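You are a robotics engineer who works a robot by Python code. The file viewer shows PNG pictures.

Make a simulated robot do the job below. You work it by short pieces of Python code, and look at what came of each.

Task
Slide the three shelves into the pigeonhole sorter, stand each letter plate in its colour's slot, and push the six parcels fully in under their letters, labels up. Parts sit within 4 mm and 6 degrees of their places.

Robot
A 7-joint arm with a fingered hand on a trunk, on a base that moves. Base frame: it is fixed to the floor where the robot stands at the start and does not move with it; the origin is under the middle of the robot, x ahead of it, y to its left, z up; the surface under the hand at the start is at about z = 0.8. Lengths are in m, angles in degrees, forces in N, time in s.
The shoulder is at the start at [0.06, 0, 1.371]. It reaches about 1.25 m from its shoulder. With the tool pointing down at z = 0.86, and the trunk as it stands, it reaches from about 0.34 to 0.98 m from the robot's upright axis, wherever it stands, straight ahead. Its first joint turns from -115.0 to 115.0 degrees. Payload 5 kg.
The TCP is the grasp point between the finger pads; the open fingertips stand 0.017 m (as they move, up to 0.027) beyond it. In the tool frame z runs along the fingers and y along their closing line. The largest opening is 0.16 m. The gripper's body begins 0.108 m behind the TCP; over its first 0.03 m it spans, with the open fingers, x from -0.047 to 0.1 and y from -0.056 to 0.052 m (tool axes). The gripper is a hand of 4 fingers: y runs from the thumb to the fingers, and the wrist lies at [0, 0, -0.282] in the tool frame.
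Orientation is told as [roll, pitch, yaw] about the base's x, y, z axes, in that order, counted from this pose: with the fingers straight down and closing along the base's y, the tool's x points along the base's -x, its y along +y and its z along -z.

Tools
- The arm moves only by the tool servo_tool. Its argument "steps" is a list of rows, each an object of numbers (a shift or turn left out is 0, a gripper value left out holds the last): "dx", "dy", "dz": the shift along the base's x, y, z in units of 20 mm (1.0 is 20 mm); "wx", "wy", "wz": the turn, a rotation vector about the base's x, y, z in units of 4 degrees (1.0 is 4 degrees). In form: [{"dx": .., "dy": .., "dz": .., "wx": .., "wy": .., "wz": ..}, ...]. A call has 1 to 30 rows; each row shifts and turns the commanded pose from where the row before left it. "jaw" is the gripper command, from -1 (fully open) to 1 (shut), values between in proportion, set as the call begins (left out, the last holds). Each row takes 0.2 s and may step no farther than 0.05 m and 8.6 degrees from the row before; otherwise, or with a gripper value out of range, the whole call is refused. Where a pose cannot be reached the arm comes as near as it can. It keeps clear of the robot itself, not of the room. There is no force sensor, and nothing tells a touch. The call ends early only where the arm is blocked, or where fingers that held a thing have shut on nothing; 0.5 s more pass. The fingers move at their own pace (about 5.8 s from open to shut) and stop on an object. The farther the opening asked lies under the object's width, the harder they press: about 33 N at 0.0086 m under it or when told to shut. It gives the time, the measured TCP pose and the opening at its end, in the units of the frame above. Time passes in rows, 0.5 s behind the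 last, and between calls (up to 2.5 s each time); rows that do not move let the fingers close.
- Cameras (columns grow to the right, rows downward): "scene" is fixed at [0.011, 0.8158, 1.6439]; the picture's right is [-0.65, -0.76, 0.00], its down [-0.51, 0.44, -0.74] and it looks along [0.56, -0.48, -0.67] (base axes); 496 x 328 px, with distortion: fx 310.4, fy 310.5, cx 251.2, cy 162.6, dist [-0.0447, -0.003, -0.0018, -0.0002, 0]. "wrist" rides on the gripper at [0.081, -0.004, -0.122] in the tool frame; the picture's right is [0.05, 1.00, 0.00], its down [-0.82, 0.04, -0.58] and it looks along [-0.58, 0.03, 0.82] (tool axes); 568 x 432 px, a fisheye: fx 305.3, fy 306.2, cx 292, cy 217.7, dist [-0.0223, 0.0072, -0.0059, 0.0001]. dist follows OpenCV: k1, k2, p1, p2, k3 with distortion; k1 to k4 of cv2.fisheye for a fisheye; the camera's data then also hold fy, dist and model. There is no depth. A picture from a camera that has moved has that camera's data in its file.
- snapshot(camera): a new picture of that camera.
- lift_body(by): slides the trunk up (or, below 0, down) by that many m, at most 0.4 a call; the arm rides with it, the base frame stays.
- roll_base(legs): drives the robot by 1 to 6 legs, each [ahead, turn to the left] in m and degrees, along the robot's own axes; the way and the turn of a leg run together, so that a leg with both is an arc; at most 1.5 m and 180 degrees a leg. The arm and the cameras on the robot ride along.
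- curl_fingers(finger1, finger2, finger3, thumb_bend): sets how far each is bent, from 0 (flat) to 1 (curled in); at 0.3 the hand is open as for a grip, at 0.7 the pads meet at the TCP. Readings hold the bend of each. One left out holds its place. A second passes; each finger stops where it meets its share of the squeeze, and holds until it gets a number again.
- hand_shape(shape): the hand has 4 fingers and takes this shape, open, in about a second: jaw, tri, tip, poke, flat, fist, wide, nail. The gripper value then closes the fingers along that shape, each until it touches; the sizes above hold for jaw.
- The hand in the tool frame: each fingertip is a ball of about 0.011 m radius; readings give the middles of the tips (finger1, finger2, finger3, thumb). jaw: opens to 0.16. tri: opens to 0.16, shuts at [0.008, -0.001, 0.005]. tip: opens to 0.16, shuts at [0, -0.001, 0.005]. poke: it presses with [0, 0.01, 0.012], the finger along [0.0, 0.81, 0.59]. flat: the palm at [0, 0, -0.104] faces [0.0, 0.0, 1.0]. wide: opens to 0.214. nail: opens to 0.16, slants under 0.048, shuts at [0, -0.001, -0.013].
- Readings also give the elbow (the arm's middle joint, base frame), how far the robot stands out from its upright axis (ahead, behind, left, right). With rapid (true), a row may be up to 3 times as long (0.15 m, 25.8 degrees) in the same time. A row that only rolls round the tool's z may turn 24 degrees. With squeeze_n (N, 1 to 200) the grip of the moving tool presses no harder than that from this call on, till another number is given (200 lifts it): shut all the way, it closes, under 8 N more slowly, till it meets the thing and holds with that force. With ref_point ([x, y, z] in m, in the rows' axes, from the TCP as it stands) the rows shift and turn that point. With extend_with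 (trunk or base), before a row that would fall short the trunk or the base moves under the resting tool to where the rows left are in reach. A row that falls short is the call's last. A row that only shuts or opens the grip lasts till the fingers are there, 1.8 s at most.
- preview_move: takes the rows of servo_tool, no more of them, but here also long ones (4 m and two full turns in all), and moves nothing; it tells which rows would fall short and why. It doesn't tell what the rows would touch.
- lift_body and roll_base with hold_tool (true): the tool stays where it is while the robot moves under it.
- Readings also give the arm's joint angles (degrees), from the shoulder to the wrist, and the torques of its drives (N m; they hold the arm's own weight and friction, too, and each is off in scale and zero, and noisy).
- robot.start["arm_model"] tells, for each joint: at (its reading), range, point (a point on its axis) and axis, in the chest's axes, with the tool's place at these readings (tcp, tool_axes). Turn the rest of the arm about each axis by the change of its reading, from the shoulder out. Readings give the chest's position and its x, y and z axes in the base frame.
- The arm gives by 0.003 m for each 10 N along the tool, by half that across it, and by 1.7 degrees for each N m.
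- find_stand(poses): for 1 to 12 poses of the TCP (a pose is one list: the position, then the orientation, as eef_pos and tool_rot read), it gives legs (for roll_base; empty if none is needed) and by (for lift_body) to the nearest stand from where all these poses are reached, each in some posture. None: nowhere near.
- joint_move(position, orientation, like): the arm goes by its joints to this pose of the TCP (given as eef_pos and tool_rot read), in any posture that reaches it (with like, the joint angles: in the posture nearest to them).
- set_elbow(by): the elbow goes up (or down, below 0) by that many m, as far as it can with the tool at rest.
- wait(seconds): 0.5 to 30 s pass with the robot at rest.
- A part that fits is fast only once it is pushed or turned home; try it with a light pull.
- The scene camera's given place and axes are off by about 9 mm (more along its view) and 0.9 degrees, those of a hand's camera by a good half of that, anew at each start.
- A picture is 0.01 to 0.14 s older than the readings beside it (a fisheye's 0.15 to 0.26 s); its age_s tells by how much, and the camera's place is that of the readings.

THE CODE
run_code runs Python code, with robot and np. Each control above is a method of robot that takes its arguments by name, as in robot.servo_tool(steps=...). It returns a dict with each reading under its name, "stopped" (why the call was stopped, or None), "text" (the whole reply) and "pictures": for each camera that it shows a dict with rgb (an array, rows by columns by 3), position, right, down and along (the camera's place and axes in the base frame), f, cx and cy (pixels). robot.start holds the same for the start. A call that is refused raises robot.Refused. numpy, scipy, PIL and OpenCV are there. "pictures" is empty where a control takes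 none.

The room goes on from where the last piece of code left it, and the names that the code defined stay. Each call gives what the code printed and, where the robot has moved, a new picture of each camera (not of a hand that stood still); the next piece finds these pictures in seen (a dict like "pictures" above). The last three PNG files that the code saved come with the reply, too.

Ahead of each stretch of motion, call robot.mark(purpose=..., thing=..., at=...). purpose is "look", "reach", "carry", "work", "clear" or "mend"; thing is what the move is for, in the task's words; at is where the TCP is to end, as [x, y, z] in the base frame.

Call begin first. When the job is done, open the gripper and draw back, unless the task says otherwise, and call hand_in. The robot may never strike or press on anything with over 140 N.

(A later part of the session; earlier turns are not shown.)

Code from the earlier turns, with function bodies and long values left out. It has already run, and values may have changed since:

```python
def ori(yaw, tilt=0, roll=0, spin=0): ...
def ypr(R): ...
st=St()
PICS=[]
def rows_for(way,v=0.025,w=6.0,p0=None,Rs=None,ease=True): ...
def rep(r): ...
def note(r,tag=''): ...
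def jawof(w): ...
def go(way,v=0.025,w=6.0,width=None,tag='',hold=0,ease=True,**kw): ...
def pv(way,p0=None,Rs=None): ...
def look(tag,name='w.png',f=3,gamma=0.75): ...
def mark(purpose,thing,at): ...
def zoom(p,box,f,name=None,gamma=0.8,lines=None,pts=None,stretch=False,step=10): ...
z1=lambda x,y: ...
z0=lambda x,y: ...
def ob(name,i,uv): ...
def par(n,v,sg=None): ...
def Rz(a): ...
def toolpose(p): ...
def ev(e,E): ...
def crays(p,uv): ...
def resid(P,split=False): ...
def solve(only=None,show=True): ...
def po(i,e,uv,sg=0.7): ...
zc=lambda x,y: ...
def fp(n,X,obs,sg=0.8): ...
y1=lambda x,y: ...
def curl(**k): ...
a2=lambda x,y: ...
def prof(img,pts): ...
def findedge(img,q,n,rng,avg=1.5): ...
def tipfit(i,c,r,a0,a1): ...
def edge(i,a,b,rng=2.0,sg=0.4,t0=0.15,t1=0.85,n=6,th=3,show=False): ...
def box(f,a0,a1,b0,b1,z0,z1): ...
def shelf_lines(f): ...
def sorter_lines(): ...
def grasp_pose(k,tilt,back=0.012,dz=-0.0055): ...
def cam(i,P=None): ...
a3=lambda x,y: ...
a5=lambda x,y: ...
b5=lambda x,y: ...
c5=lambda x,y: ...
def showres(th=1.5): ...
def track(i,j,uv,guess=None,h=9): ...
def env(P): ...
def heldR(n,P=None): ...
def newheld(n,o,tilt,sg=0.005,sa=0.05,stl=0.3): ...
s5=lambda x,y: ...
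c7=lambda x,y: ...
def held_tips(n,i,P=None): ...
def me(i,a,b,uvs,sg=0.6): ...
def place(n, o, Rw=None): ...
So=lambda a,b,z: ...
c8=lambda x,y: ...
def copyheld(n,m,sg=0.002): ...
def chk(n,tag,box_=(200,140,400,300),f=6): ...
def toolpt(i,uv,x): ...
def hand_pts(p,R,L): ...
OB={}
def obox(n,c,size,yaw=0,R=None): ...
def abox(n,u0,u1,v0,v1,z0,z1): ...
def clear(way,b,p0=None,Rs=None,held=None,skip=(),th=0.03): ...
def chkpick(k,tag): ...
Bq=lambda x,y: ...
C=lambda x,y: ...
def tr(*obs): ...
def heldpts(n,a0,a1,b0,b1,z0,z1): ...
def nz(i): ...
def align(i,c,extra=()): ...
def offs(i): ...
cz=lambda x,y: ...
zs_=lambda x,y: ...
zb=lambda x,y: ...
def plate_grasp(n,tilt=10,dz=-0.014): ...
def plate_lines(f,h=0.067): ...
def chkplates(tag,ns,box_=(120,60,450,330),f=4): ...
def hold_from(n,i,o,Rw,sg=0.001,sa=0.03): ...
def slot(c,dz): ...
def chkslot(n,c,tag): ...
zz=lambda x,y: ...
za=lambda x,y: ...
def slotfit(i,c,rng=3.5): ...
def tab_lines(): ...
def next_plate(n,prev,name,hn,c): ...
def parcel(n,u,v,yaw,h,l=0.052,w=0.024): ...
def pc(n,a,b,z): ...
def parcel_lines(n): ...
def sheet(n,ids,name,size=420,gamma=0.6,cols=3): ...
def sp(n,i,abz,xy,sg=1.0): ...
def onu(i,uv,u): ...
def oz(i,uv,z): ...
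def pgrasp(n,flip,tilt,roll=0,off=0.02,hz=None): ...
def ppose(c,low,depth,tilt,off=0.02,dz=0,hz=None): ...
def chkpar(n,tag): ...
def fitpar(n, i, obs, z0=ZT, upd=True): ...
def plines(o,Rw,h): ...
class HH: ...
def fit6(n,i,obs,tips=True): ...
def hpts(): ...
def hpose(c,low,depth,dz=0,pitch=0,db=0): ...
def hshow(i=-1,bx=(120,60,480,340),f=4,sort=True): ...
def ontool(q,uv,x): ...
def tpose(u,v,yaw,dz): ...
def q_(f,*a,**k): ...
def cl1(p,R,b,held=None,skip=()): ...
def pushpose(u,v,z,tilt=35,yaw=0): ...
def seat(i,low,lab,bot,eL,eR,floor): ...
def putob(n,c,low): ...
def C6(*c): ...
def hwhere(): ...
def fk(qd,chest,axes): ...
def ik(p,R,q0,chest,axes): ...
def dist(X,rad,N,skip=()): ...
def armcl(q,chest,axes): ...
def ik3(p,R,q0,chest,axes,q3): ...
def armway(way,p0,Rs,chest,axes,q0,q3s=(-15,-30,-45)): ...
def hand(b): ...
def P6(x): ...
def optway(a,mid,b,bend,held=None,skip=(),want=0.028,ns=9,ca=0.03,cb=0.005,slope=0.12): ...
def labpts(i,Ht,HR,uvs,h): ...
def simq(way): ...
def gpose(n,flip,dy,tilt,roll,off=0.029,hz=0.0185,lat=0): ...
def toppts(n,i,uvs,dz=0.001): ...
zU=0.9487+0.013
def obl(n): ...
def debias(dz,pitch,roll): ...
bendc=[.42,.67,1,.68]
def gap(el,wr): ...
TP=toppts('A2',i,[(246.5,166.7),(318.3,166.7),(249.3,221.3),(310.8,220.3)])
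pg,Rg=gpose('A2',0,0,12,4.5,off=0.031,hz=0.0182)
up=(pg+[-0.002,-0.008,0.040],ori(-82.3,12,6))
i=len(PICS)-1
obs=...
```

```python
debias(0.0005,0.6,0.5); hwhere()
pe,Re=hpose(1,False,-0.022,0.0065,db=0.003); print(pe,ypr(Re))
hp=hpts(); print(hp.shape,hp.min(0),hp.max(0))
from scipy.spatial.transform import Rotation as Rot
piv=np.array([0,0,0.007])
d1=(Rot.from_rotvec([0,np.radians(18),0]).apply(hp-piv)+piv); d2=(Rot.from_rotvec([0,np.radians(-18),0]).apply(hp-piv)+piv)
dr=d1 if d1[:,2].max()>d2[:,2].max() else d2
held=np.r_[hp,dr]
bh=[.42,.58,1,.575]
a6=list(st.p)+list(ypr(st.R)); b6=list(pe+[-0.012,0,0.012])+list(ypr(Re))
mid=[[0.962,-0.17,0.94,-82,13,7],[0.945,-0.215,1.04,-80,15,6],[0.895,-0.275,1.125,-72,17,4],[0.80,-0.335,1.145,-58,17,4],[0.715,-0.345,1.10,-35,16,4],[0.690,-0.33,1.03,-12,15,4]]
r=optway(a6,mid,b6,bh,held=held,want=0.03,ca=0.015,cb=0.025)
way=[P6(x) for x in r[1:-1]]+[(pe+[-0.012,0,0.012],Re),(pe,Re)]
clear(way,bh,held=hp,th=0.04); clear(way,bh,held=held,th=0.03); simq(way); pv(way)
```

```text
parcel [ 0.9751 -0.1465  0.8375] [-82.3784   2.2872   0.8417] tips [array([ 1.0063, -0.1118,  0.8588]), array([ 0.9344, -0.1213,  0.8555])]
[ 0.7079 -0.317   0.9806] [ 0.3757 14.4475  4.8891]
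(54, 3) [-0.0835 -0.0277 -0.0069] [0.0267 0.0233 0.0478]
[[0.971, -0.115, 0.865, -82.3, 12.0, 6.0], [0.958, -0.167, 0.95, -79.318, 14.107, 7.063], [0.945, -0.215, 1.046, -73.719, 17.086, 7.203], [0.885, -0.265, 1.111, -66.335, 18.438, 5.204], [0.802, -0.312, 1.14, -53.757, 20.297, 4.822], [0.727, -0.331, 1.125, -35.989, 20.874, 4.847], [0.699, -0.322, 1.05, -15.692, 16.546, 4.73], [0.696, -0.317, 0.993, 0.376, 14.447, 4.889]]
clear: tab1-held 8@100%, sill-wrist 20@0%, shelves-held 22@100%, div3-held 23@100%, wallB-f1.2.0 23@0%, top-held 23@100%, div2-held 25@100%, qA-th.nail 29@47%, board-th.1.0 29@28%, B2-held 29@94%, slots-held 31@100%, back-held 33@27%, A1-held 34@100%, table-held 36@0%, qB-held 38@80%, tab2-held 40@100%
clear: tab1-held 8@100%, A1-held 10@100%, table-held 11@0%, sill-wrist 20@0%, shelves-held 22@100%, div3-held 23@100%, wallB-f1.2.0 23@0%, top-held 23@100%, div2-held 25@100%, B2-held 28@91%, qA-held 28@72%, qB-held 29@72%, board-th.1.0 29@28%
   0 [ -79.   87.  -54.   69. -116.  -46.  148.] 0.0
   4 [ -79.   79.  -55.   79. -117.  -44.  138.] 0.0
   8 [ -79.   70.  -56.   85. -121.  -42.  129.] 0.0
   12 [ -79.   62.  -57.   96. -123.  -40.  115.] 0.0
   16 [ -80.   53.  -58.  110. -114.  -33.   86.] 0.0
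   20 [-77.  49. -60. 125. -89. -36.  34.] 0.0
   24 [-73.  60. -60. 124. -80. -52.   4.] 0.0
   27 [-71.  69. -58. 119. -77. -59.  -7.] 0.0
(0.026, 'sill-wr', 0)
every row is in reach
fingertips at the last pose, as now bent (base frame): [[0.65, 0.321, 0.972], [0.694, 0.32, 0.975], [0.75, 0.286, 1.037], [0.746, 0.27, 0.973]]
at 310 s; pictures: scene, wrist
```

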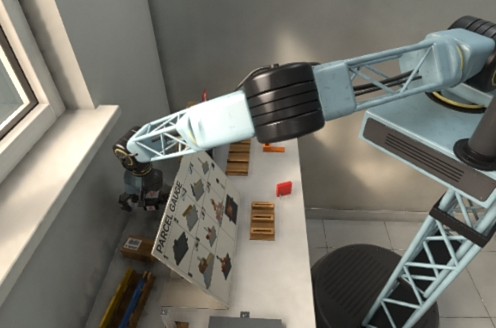

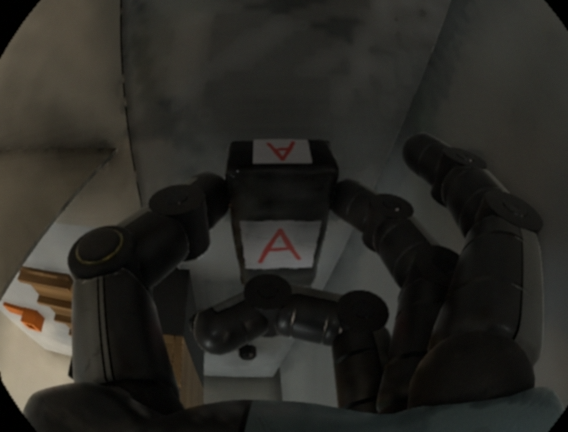

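```python
way[-1]=(pe+[-0.003,0,0.001],Re)
go(way,v=0.021,w=4.5,hold=2)
look('A2 at mouth',None); i=len(PICS)-1
print(st.last['fingertips'])
zoom(cam(i),(190,120,390,330),7,'w2.png',0.6,step=10)
hshow(); hwhere()
```

```text
t 316.5 stop None | p [ 0.6982 -0.3229  1.0349] ypr [-11.8  15.9   4.4] | err mm [ 0.2 -2.4 -1.7] deg [-0.3  0.1  0. ] | w 0.0947 q [-40.5, 40.3, -18.0, 124.1, -93.4, -17.6, 0.2]
t 317.9 stop None | p [ 0.7031 -0.3189  0.979 ] ypr [ 0.1 14.6  4.7] | err mm [-1.8 -1.9 -2.6] deg [-0.1 -0.1 -0.3] | w 0.0947 q [-37.7, 47.0, -15.7, 120.1, -92.9, -20.3, -12.6]
pic 108 A2 at mouth
[[0.0303, 0.0663, 0.0068], [0.0005, 0.0342, 0.0089], [-0.0299, -0.0252, -0.0532], [-0.0001, -0.0383, 0.005]]
parcel [ 0.7357 -0.3197  0.9545] [-0.1272 -0.0234 -0.2492] tips [array([ 0.7047, -0.2838,  0.9739]), array([ 0.7046, -0.3564,  0.972 ])]
at 318 s; pictures: scene, wrist, w2.png, a.png, b.png
```

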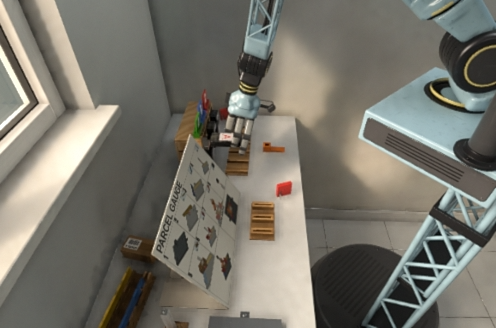

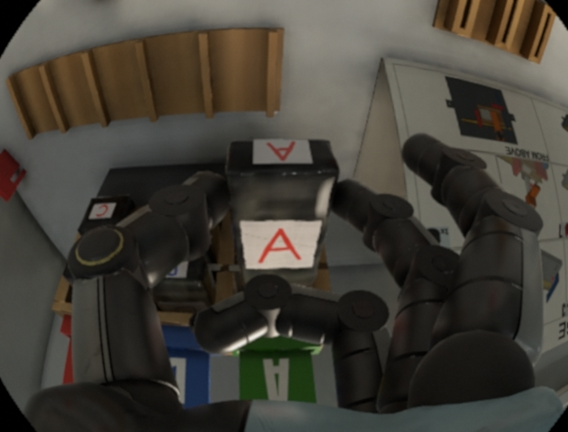

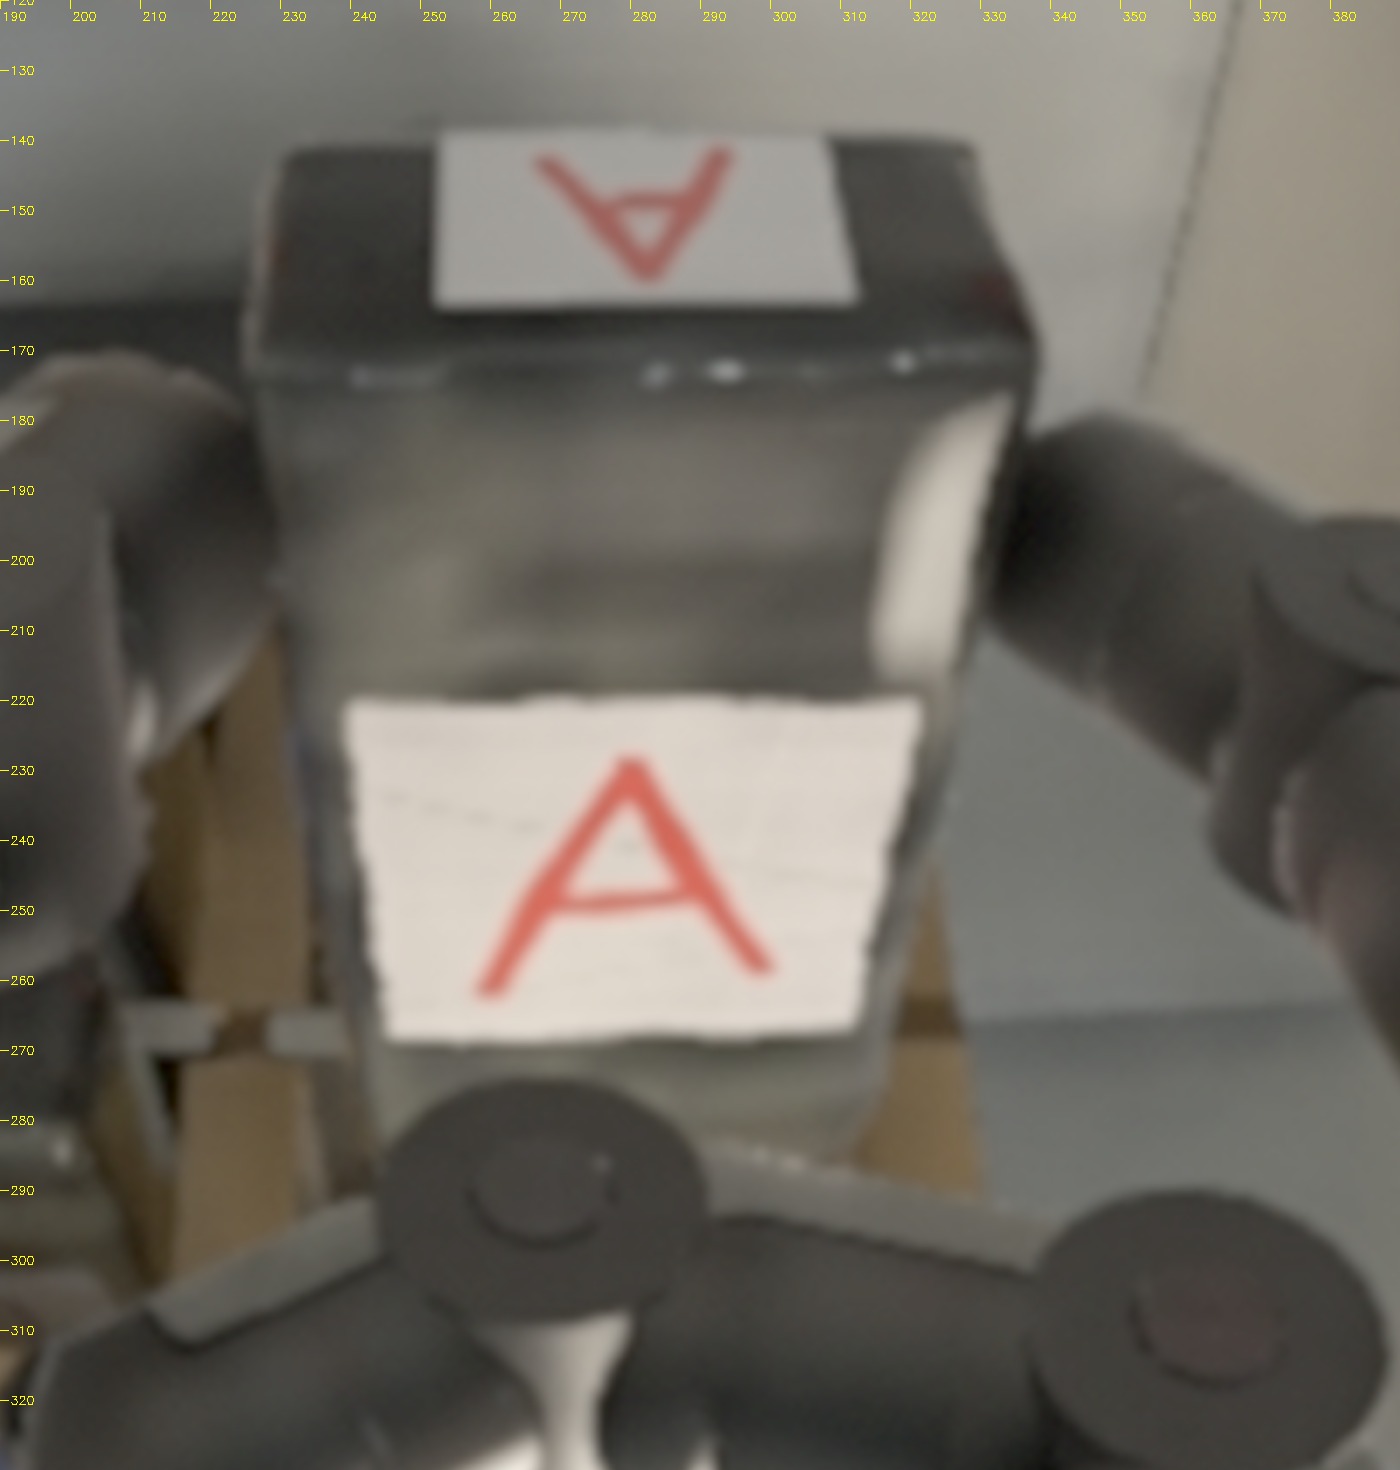

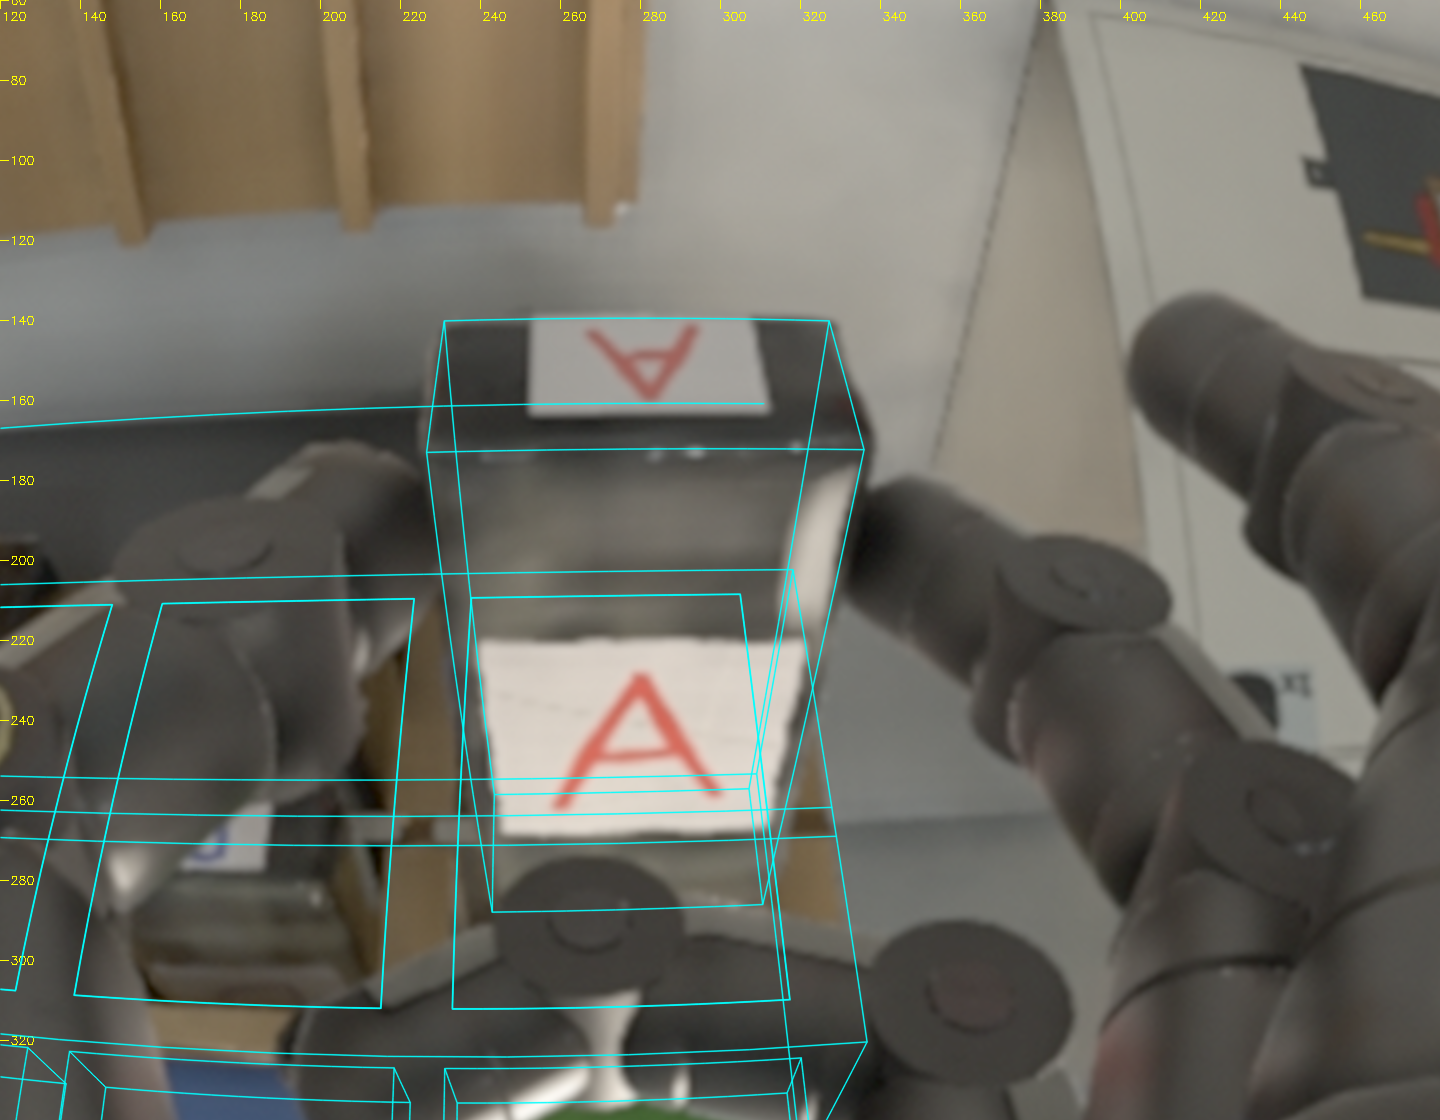

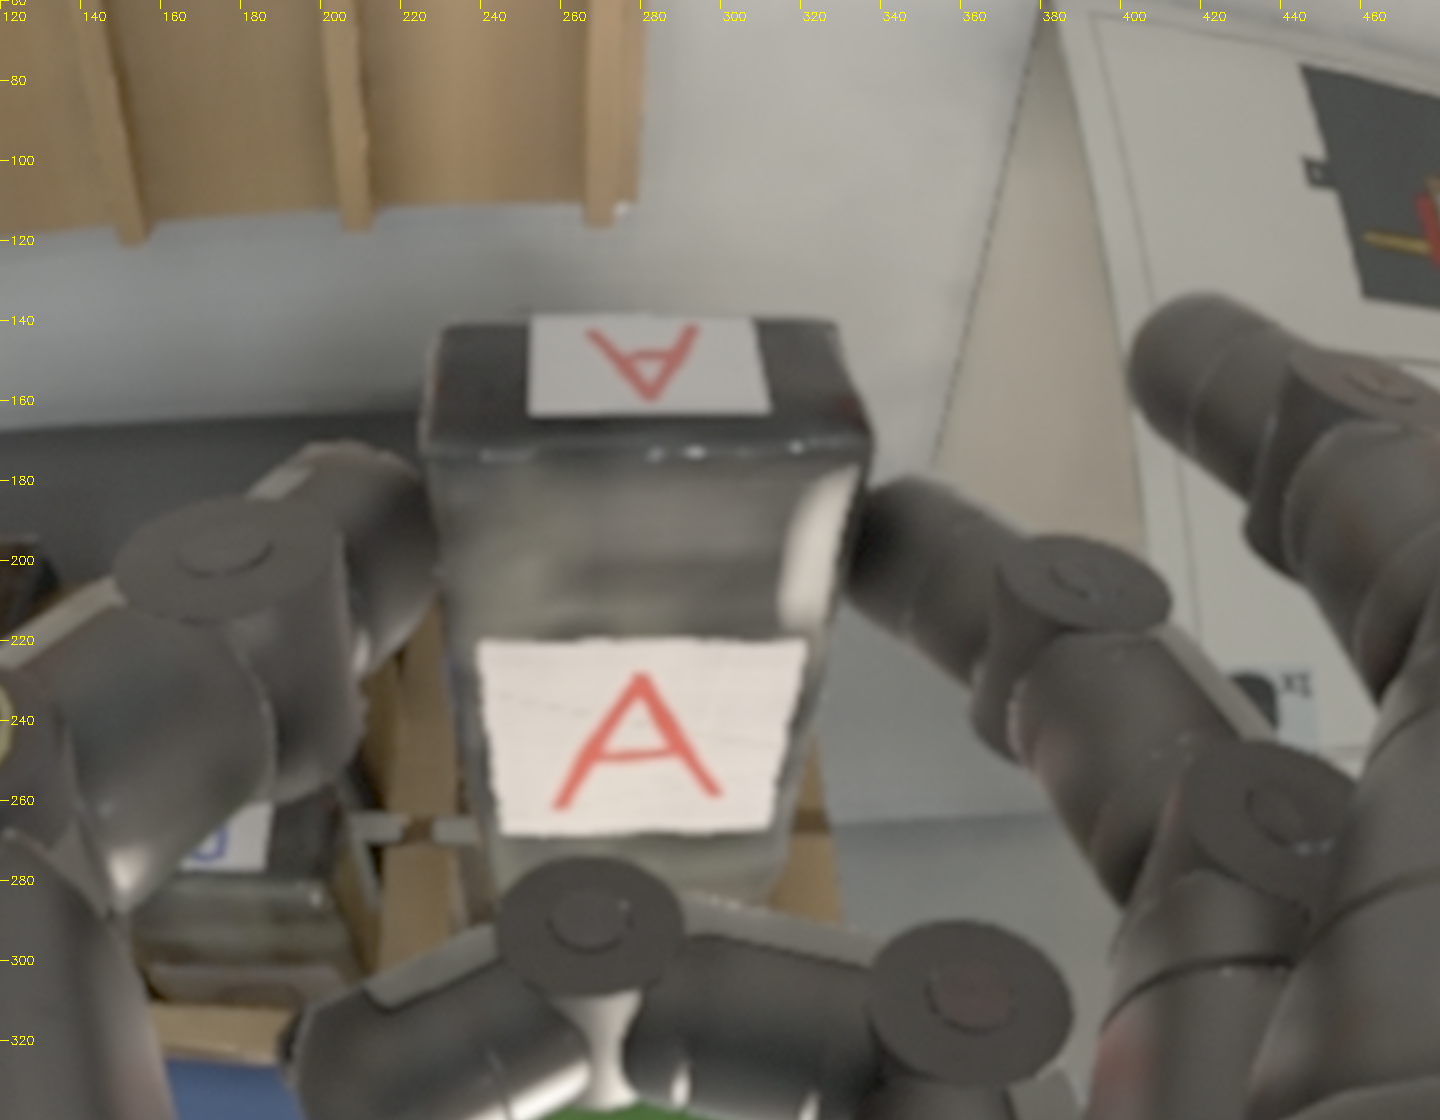

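```python
w1=[hpose(1,False,-0.008,0.008,db=0.004),hpose(1,False,0.041,0.0055,db=0.004)]
w2=[hpose(1,False,0.0465,0.001,db=0.0045)]
clear(w1+w2,bh,held=hpts(),th=0.025); clear(w2,[.42,.54,1,.555],p0=w1[-1][0],Rs=w1[-1][1],th=0.025)
go(w1,v=0.010)
hwhere()
go(w2,v=0.004,hold=3,squeeze_n=9)
look('A2 in',None); i=len(PICS)-1
print(st.last['fingertips'],st.last['bend']); hwhere()
zoom(cam(i),(170,120,400,330),7,'w2.png',0.6,step=10)
```

```text
clear: tab1-held 1@100%, shelves-held 1@100%, div3-held 4@100%, top-held 6@38%, slots-held 9@46%, B2-th.2.5 11@100%, div2-held 13@53%, qA-held 17@53%, tab2-th.nail 25@100%
clear: B2-th.2.5 9@100%, slots-f3.2.0 15@100%, top-f3.2.0 16@100%, tab1-th.3.0 19@100%, tab2-th.nail 22@100%, qA-f3.2.0 22@100%, div2-th.nail 25@100%
t 320.0 stop None | p [ 0.7701 -0.3168  0.9786] ypr [ 0.1 14.6  4.7] | err mm [-0.8 -0.8 -1. ] deg [-0.1 -0.1 -0.3] | w 0.0947 q [-42.8, 50.7, -19.8, 111.0, -104.4, -24.1, 4.1]
parcel [ 0.7357 -0.3197  0.9545] [-0.1272 -0.0234 -0.2492] tips [array([ 0.7047, -0.2838,  0.9739]), array([ 0.7046, -0.3564,  0.972 ])]
t 321.4 stop None | p [ 0.7767 -0.3158  0.9747] ypr [ 0.1 14.7  4.7] | err mm [ 0.3 -0.3 -0.4] deg [-0.1 -0.2 -0.3] | w 0.0996 q [-42.9, 51.6, -19.8, 109.9, -104.5, -24.2, 4.7]
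pic 109 A2 in
[[0.0303, 0.0663, 0.0068], [0.0001, 0.0285, 0.0078], [-0.0299, -0.0252, -0.0532], [0.0001, -0.0429, 0.0026]] [0.42, 0.6, 1.0, 0.54]
parcel [ 0.8097 -0.3169  0.9495] [-0.1551 -0.1402 -0.2306] tips [array([ 0.7788, -0.2868,  0.9695]), array([ 0.7778, -0.3583,  0.9687])]
at 321 s; pictures: scene, wrist, w2.png
```

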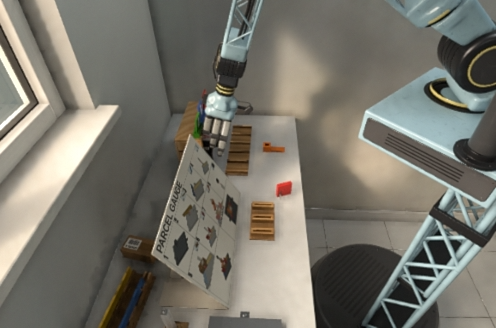

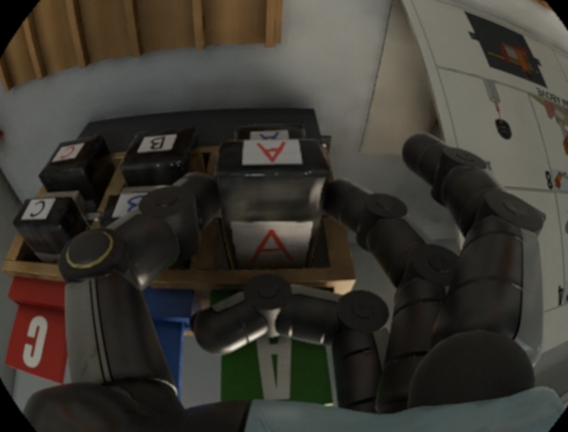

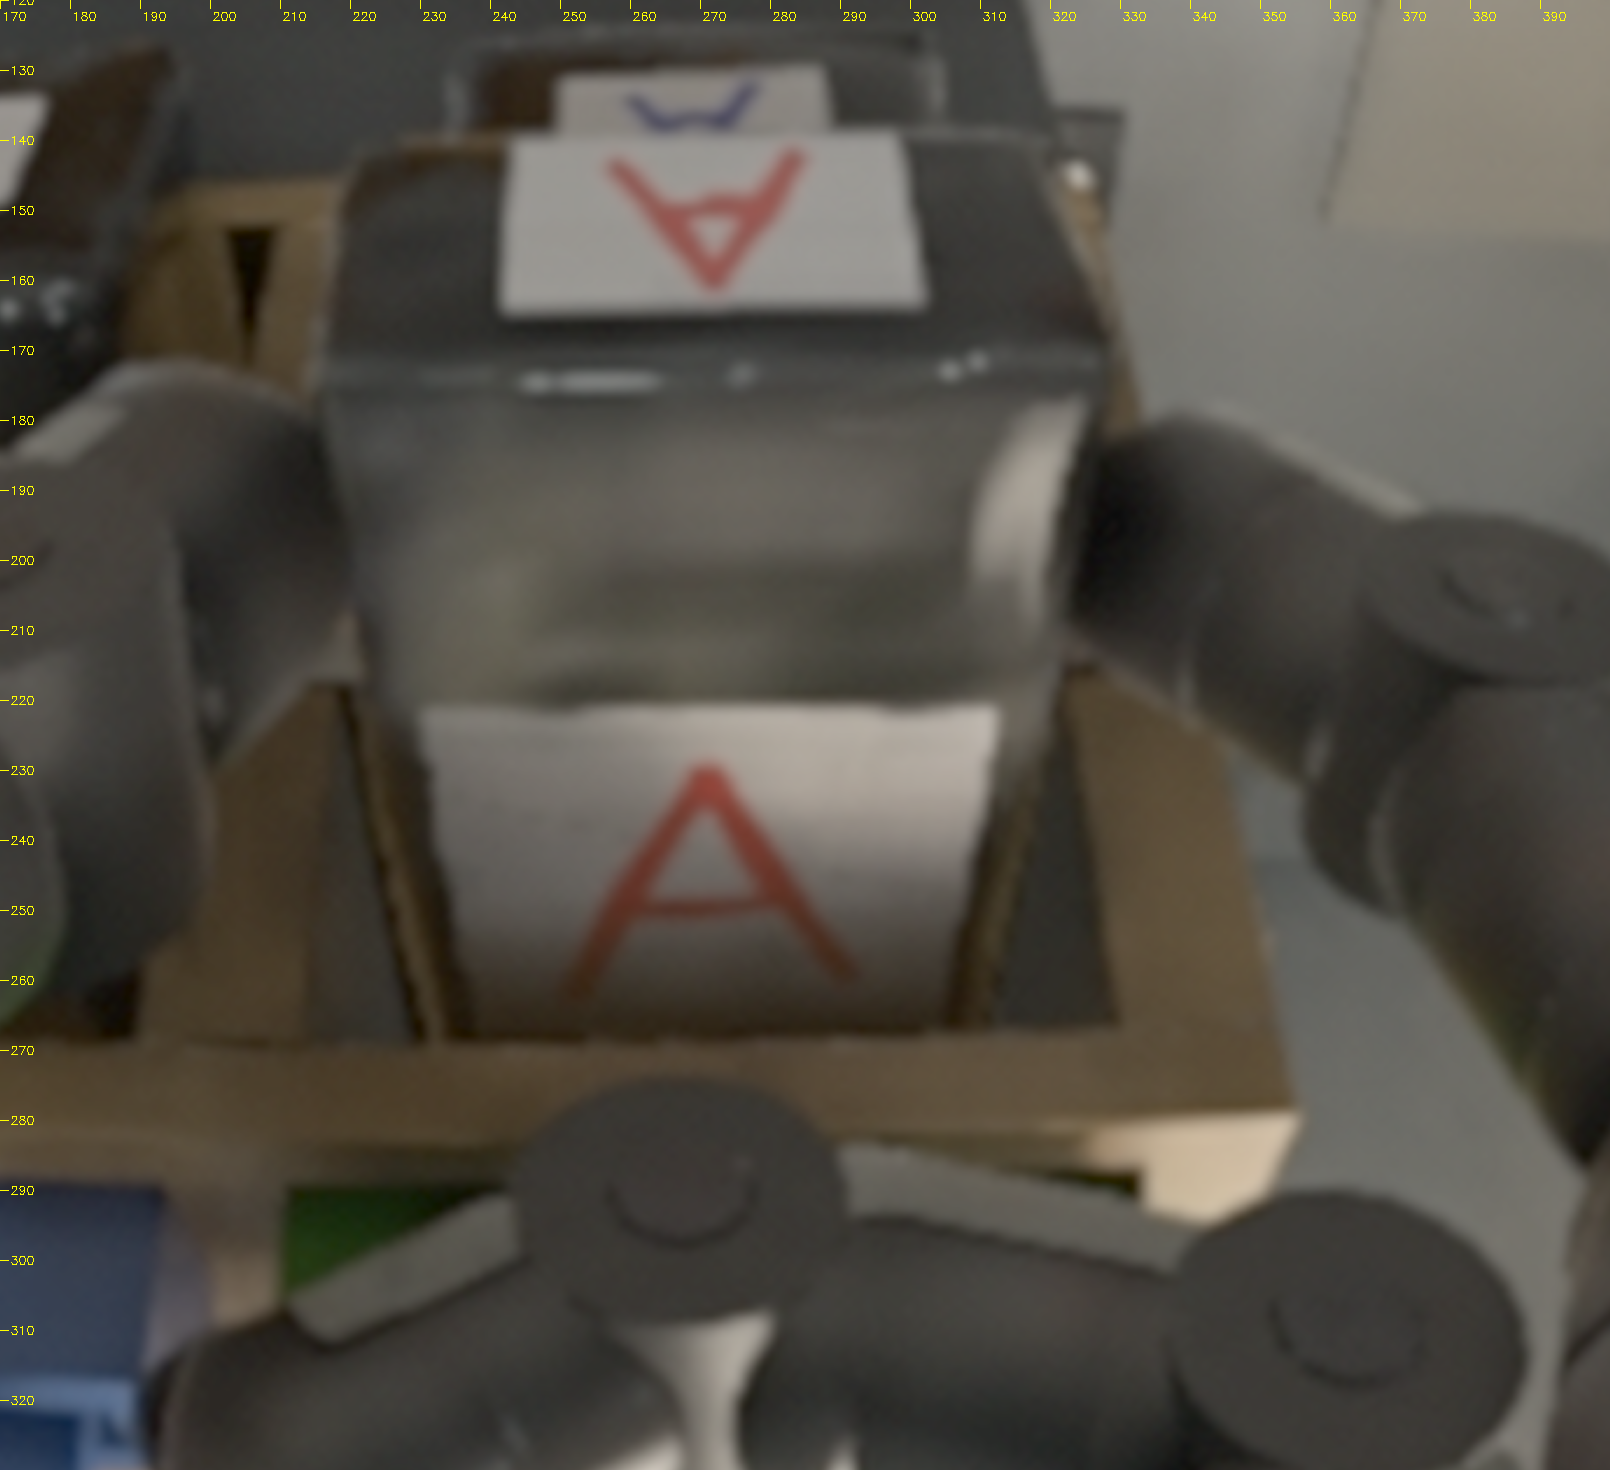

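```python
i=109
e=[onu(i,uv,0.816) for uv in [(217.5,219),(213.3,267),(322.5,217),(330,265)]]
cc=np.mean([x[1] for x in e]); print(np.array(e),cc)
tl=[oz(i,uv,0.9750) for uv in [(229.7,221),(312.7,221),(237.5,267),(305,266)]]; print(np.array(tl), np.mean(tl[:2],0)[1]-cc, np.mean(tl[2:],0)[1]-cc)
lab=[onu(i,uv,0.756) for uv in [(243,139.5),(298,138.5),(241.3,165.3),(302.5,164)]]; print(np.array(lab),np.mean(lab,0)[1]-cc)
print('lower A',np.mean([onu(i,uv,0.792) for uv in [(249.5,130.5),(287.5,129)]],0)[1]-cc)
zoom(cam(i),(0,110,220,290),7,'w2.png',0.6,step=10)
```

```text
[[ 0.816  -0.3547  0.9501]
 [ 0.816  -0.3543  0.9855]
 [ 0.816  -0.2874  0.9497]
 [ 0.816  -0.2877  0.9858]] -0.32103021634399376
[[ 0.7883 -0.3424  0.975 ]
 [ 0.7893 -0.2996  0.975 ]
 [ 0.8335 -0.3423  0.975 ]
 [ 0.834  -0.2995  0.975 ]] 3.2661496246810806e-05 0.00010720571738165319
[[ 0.756  -0.3349  0.9497]
 [ 0.756  -0.3075  0.9491]
 [ 0.756  -0.3346  0.9698]
 [ 0.756  -0.3071  0.9692]] 4.95687519186383e-06
lower A -0.0003375399087213182
at 321 s; pictures: w2.png
```

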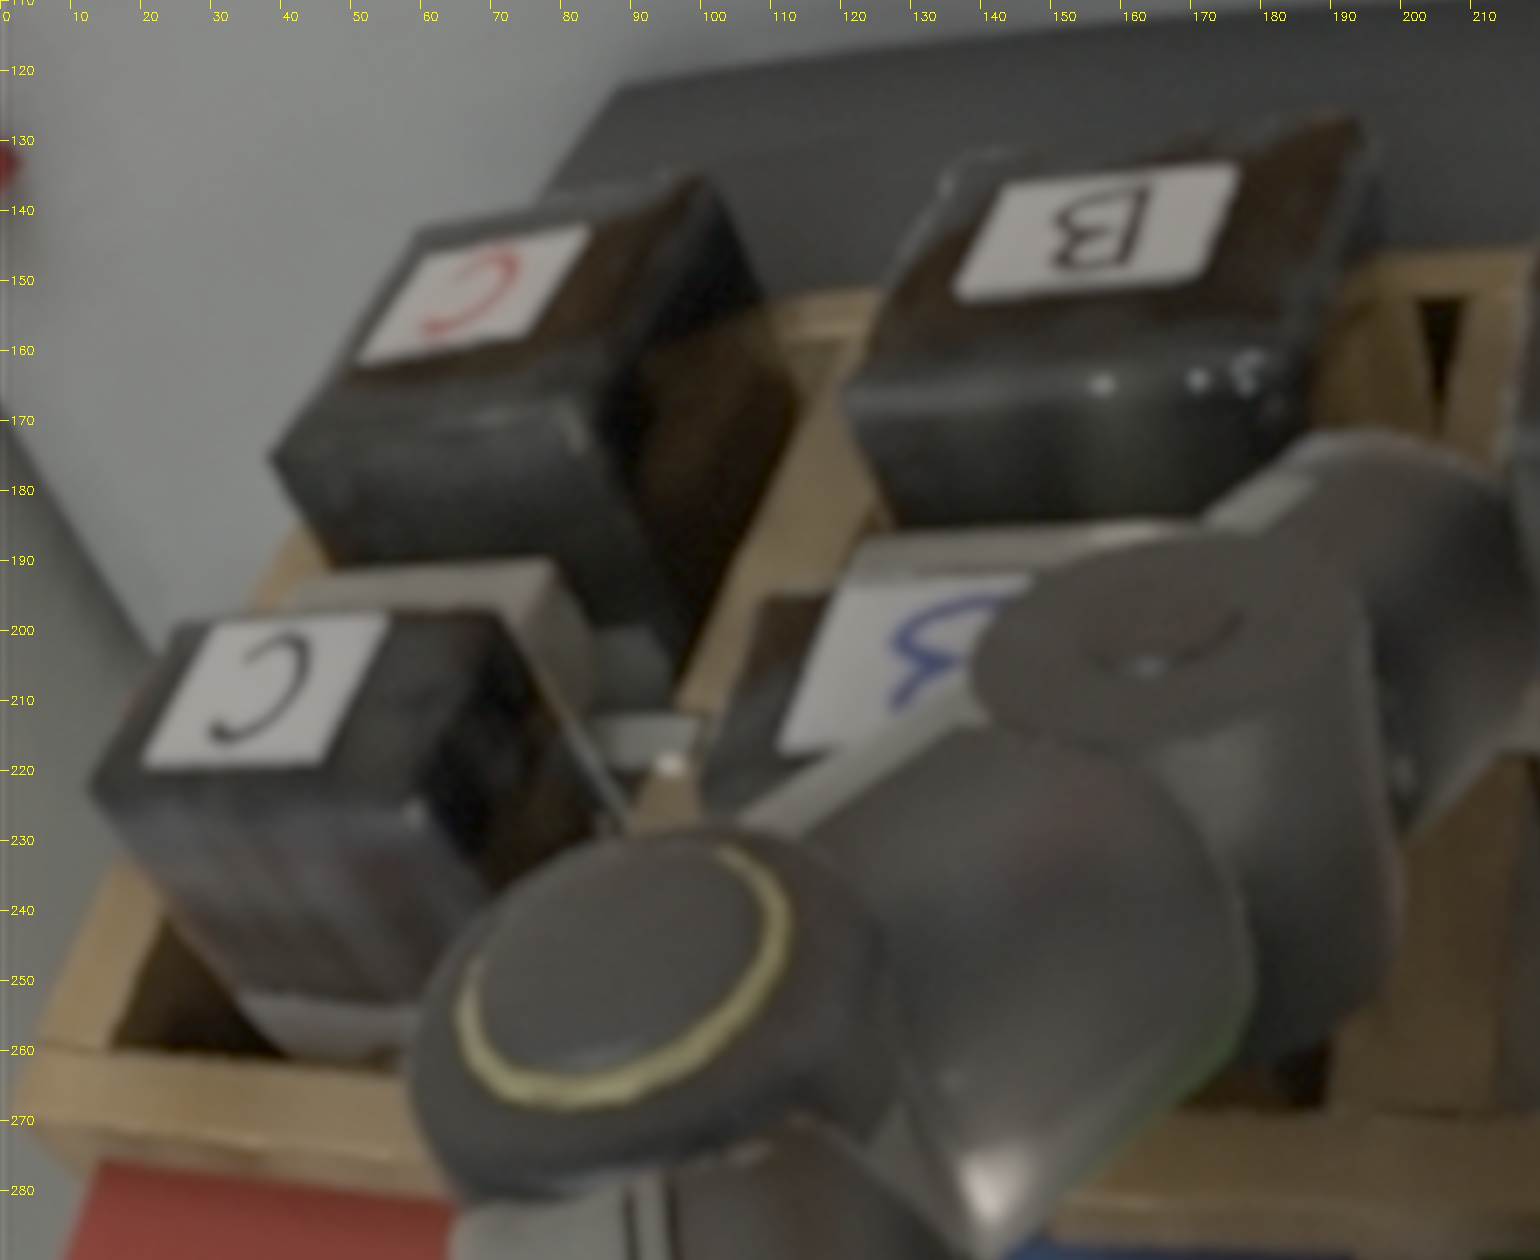

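```python
mark('clear','flat parcel A',st.p+[-0.04,0,0])
curl(finger2=0.55,thumb_bend=0.533)
look('A2 released',None); i=len(PICS)-1
zoom(cam(i),(90,120,380,300),5.5,'w2.png',0.6,step=10) if False else zoom(cam(i),(90,120,380,300),5,'w2.png',0.6,step=10)
```

```text
t 322.7 stop None | p [ 0.7767 -0.3158  0.9749] ypr [ 0.1 14.7  4.7] | err mm [ 0.3 -0.3 -0.2] deg [-0.1 -0.2 -0.3] | w 0.1026 q [-43.0, 51.5, -19.9, 109.9, -104.5, -24.2, 4.7]
  tips [[0.0303, 0.0663, 0.0068], [0.0, 0.0388, 0.0067], [-0.0299, -0.0252, -0.0532], [-0.0001, -0.047, 0.0041]] bend [0.42, 0.56, 1.0, 0.53]
pic 110 A2 released
at 323 s; pictures: scene, wrist, w2.png
```

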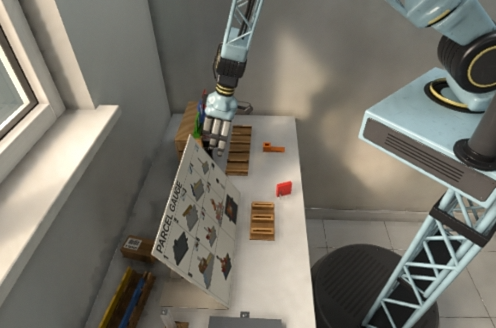

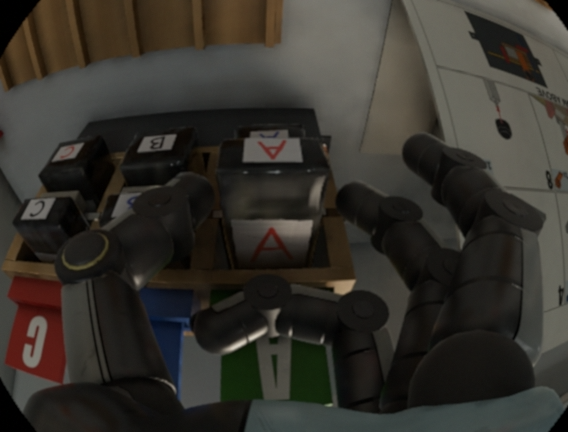

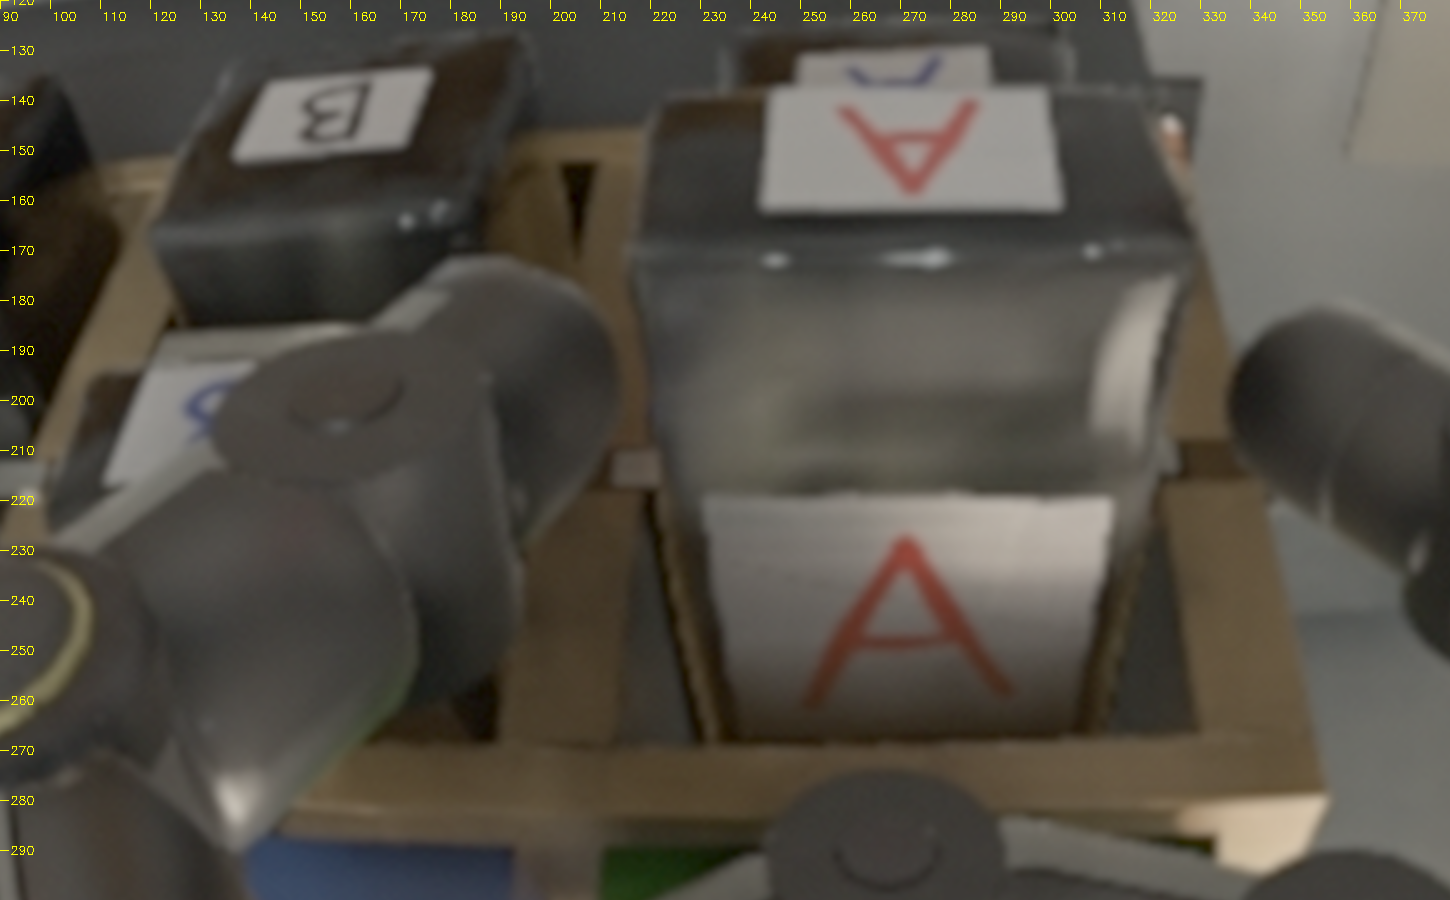

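```python
wayb=[(st.p+[-0.012,-0.0015,0],None),(st.p+[-0.036,-0.003,-0.002],None),pushpose(0.736,-0.3205,zU,14)]
wayb=[(p,st.R if R is None else R) for p,R in wayb]
wp=[pushpose(0.745,-0.3205,zU,14),pushpose(0.774,-0.3205,zU,14),pushpose(0.782,-0.3205,zU,14)]
clear(wp,bendc,p0=wayb[-1][0],Rs=wayb[-1][1],th=0.03)
mark('reach','flat parcel A (rear face, to push)',wayb[-1][0])
go(wayb,v=0.014,hold=0,squeeze_n=33)
curl(finger2=0.67,thumb_bend=0.68)
look('A2 prepush',None); i=len(PICS)-1
zoom(cam(i),(190,170,370,330),8,'w.png',0.6,step=10)
```

```text
clear: tab1-f2.nail 5@100%, top-f3.2.0 7@100%, slots-f3.2.0 10@100%, qA-f3.2.0 17@100%, B2-th.1.8 18@100%, shelves-f2.nail 20@100%, div3-f3.1.2 21@100%, div2-th.nail 24@100%, A1-f2.nail 26@100%
t 324.1 stop None | p [ 0.7355 -0.3211  0.9645] ypr [ 0.2 14.2  0.3] | err mm [ 0.7 -0.6 -2.1] deg [ 0.3 -0.2  0.2] | w 0.1025 q [-40.7, 49.7, -16.1, 116.1, -94.4, -16.0, -8.4]
t 325.1 stop None | p [ 0.7357 -0.3208  0.9647] ypr [ 0.1 14.1  0.2] | err mm [ 0.9 -0.3 -1.9] deg [ 0.2 -0.1  0.1] | w 0.0748 q [-40.8, 49.7, -16.1, 116.1, -94.6, -16.0, -8.2]
  tips [[0.0303, 0.0663, 0.0068], [0.0, 0.0168, 0.0072], [-0.0299, -0.0252, -0.0532], [0.0006, -0.0171, 0.004]] bend [0.42, 0.67, 1.0, 0.68]
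pic 111 A2 prepush
at 325 s; pictures: scene, wrist, w.png
```

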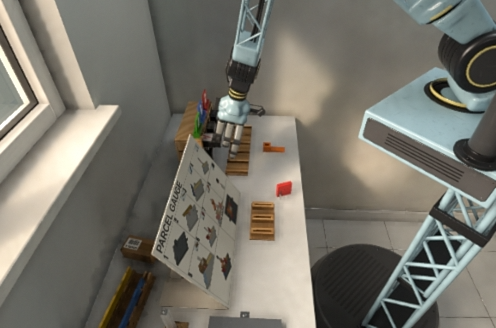

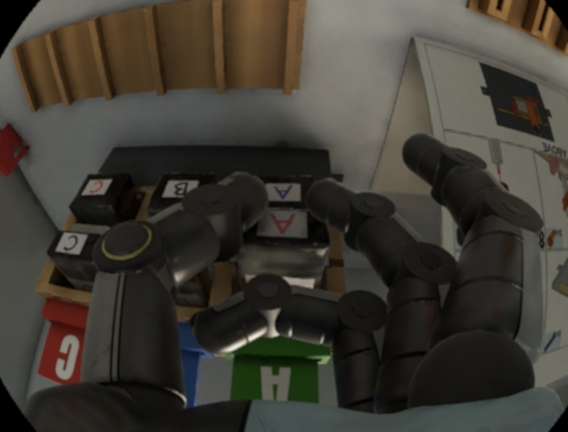

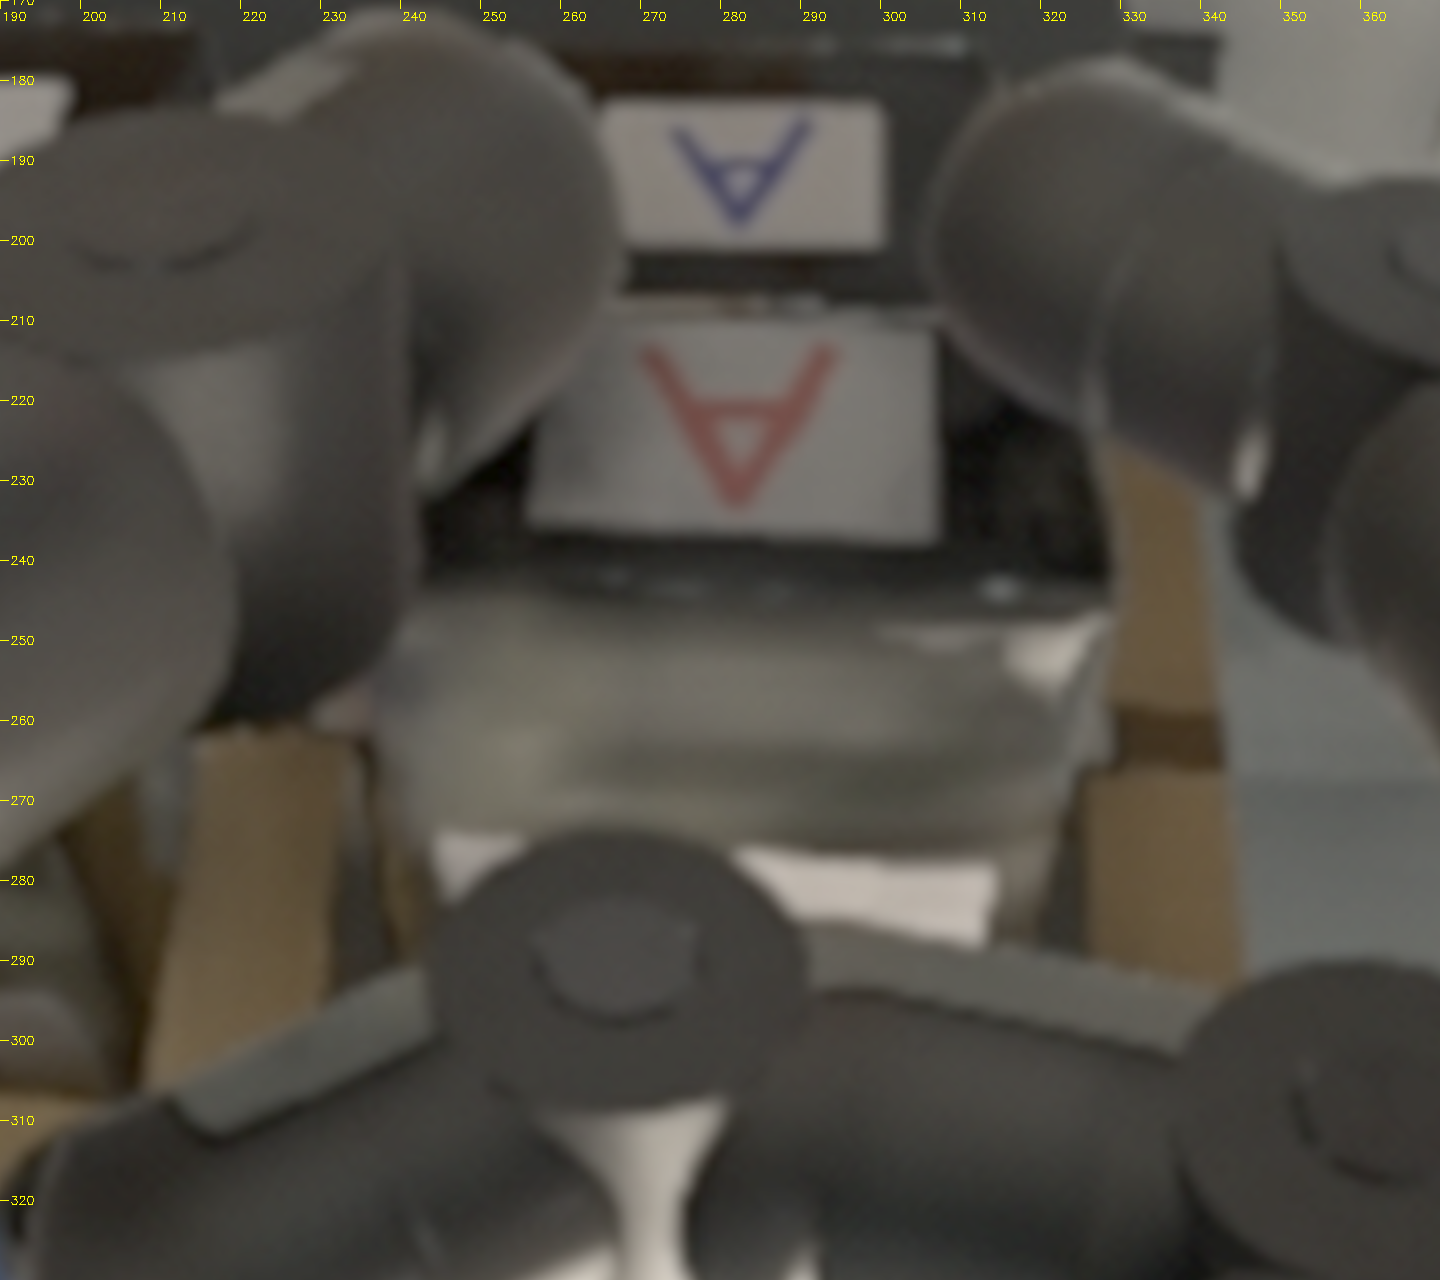

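```python
wp=[pushpose(0.745,-0.3212,zU+0.0015,14),pushpose(0.774,-0.3212,zU+0.001,14),pushpose(0.7815,-0.3212,zU+0.001,14)]
mark('work','flat parcel A (push fully in)',wp[-1][0])
go(wp,v=0.008,hold=2)
look('A2 pushed',None); i=len(PICS)-1
print(st.last['fingertips'])
zoom(cam(i),(195,135,395,305),8,'w.png',0.5,step=10)
```

```text
t 327.2 stop None | p [ 0.7757 -0.3219  0.9661] ypr [ 0.1 13.9  0.2] | err mm [-4.6 -0.7 -1.5] deg [0.2 0.1 0.1] | w 0.0737 q [-45.5, 52.4, -21.1, 110.1, -104.2, -20.3, 5.4]
pic 112 A2 pushed
[[0.0303, 0.0663, 0.0068], [-0.0005, 0.0155, 0.0063], [-0.0299, -0.0252, -0.0532], [-0.0005, -0.0162, 0.0038]]
at 327 s; pictures: scene, wrist, w.png
```

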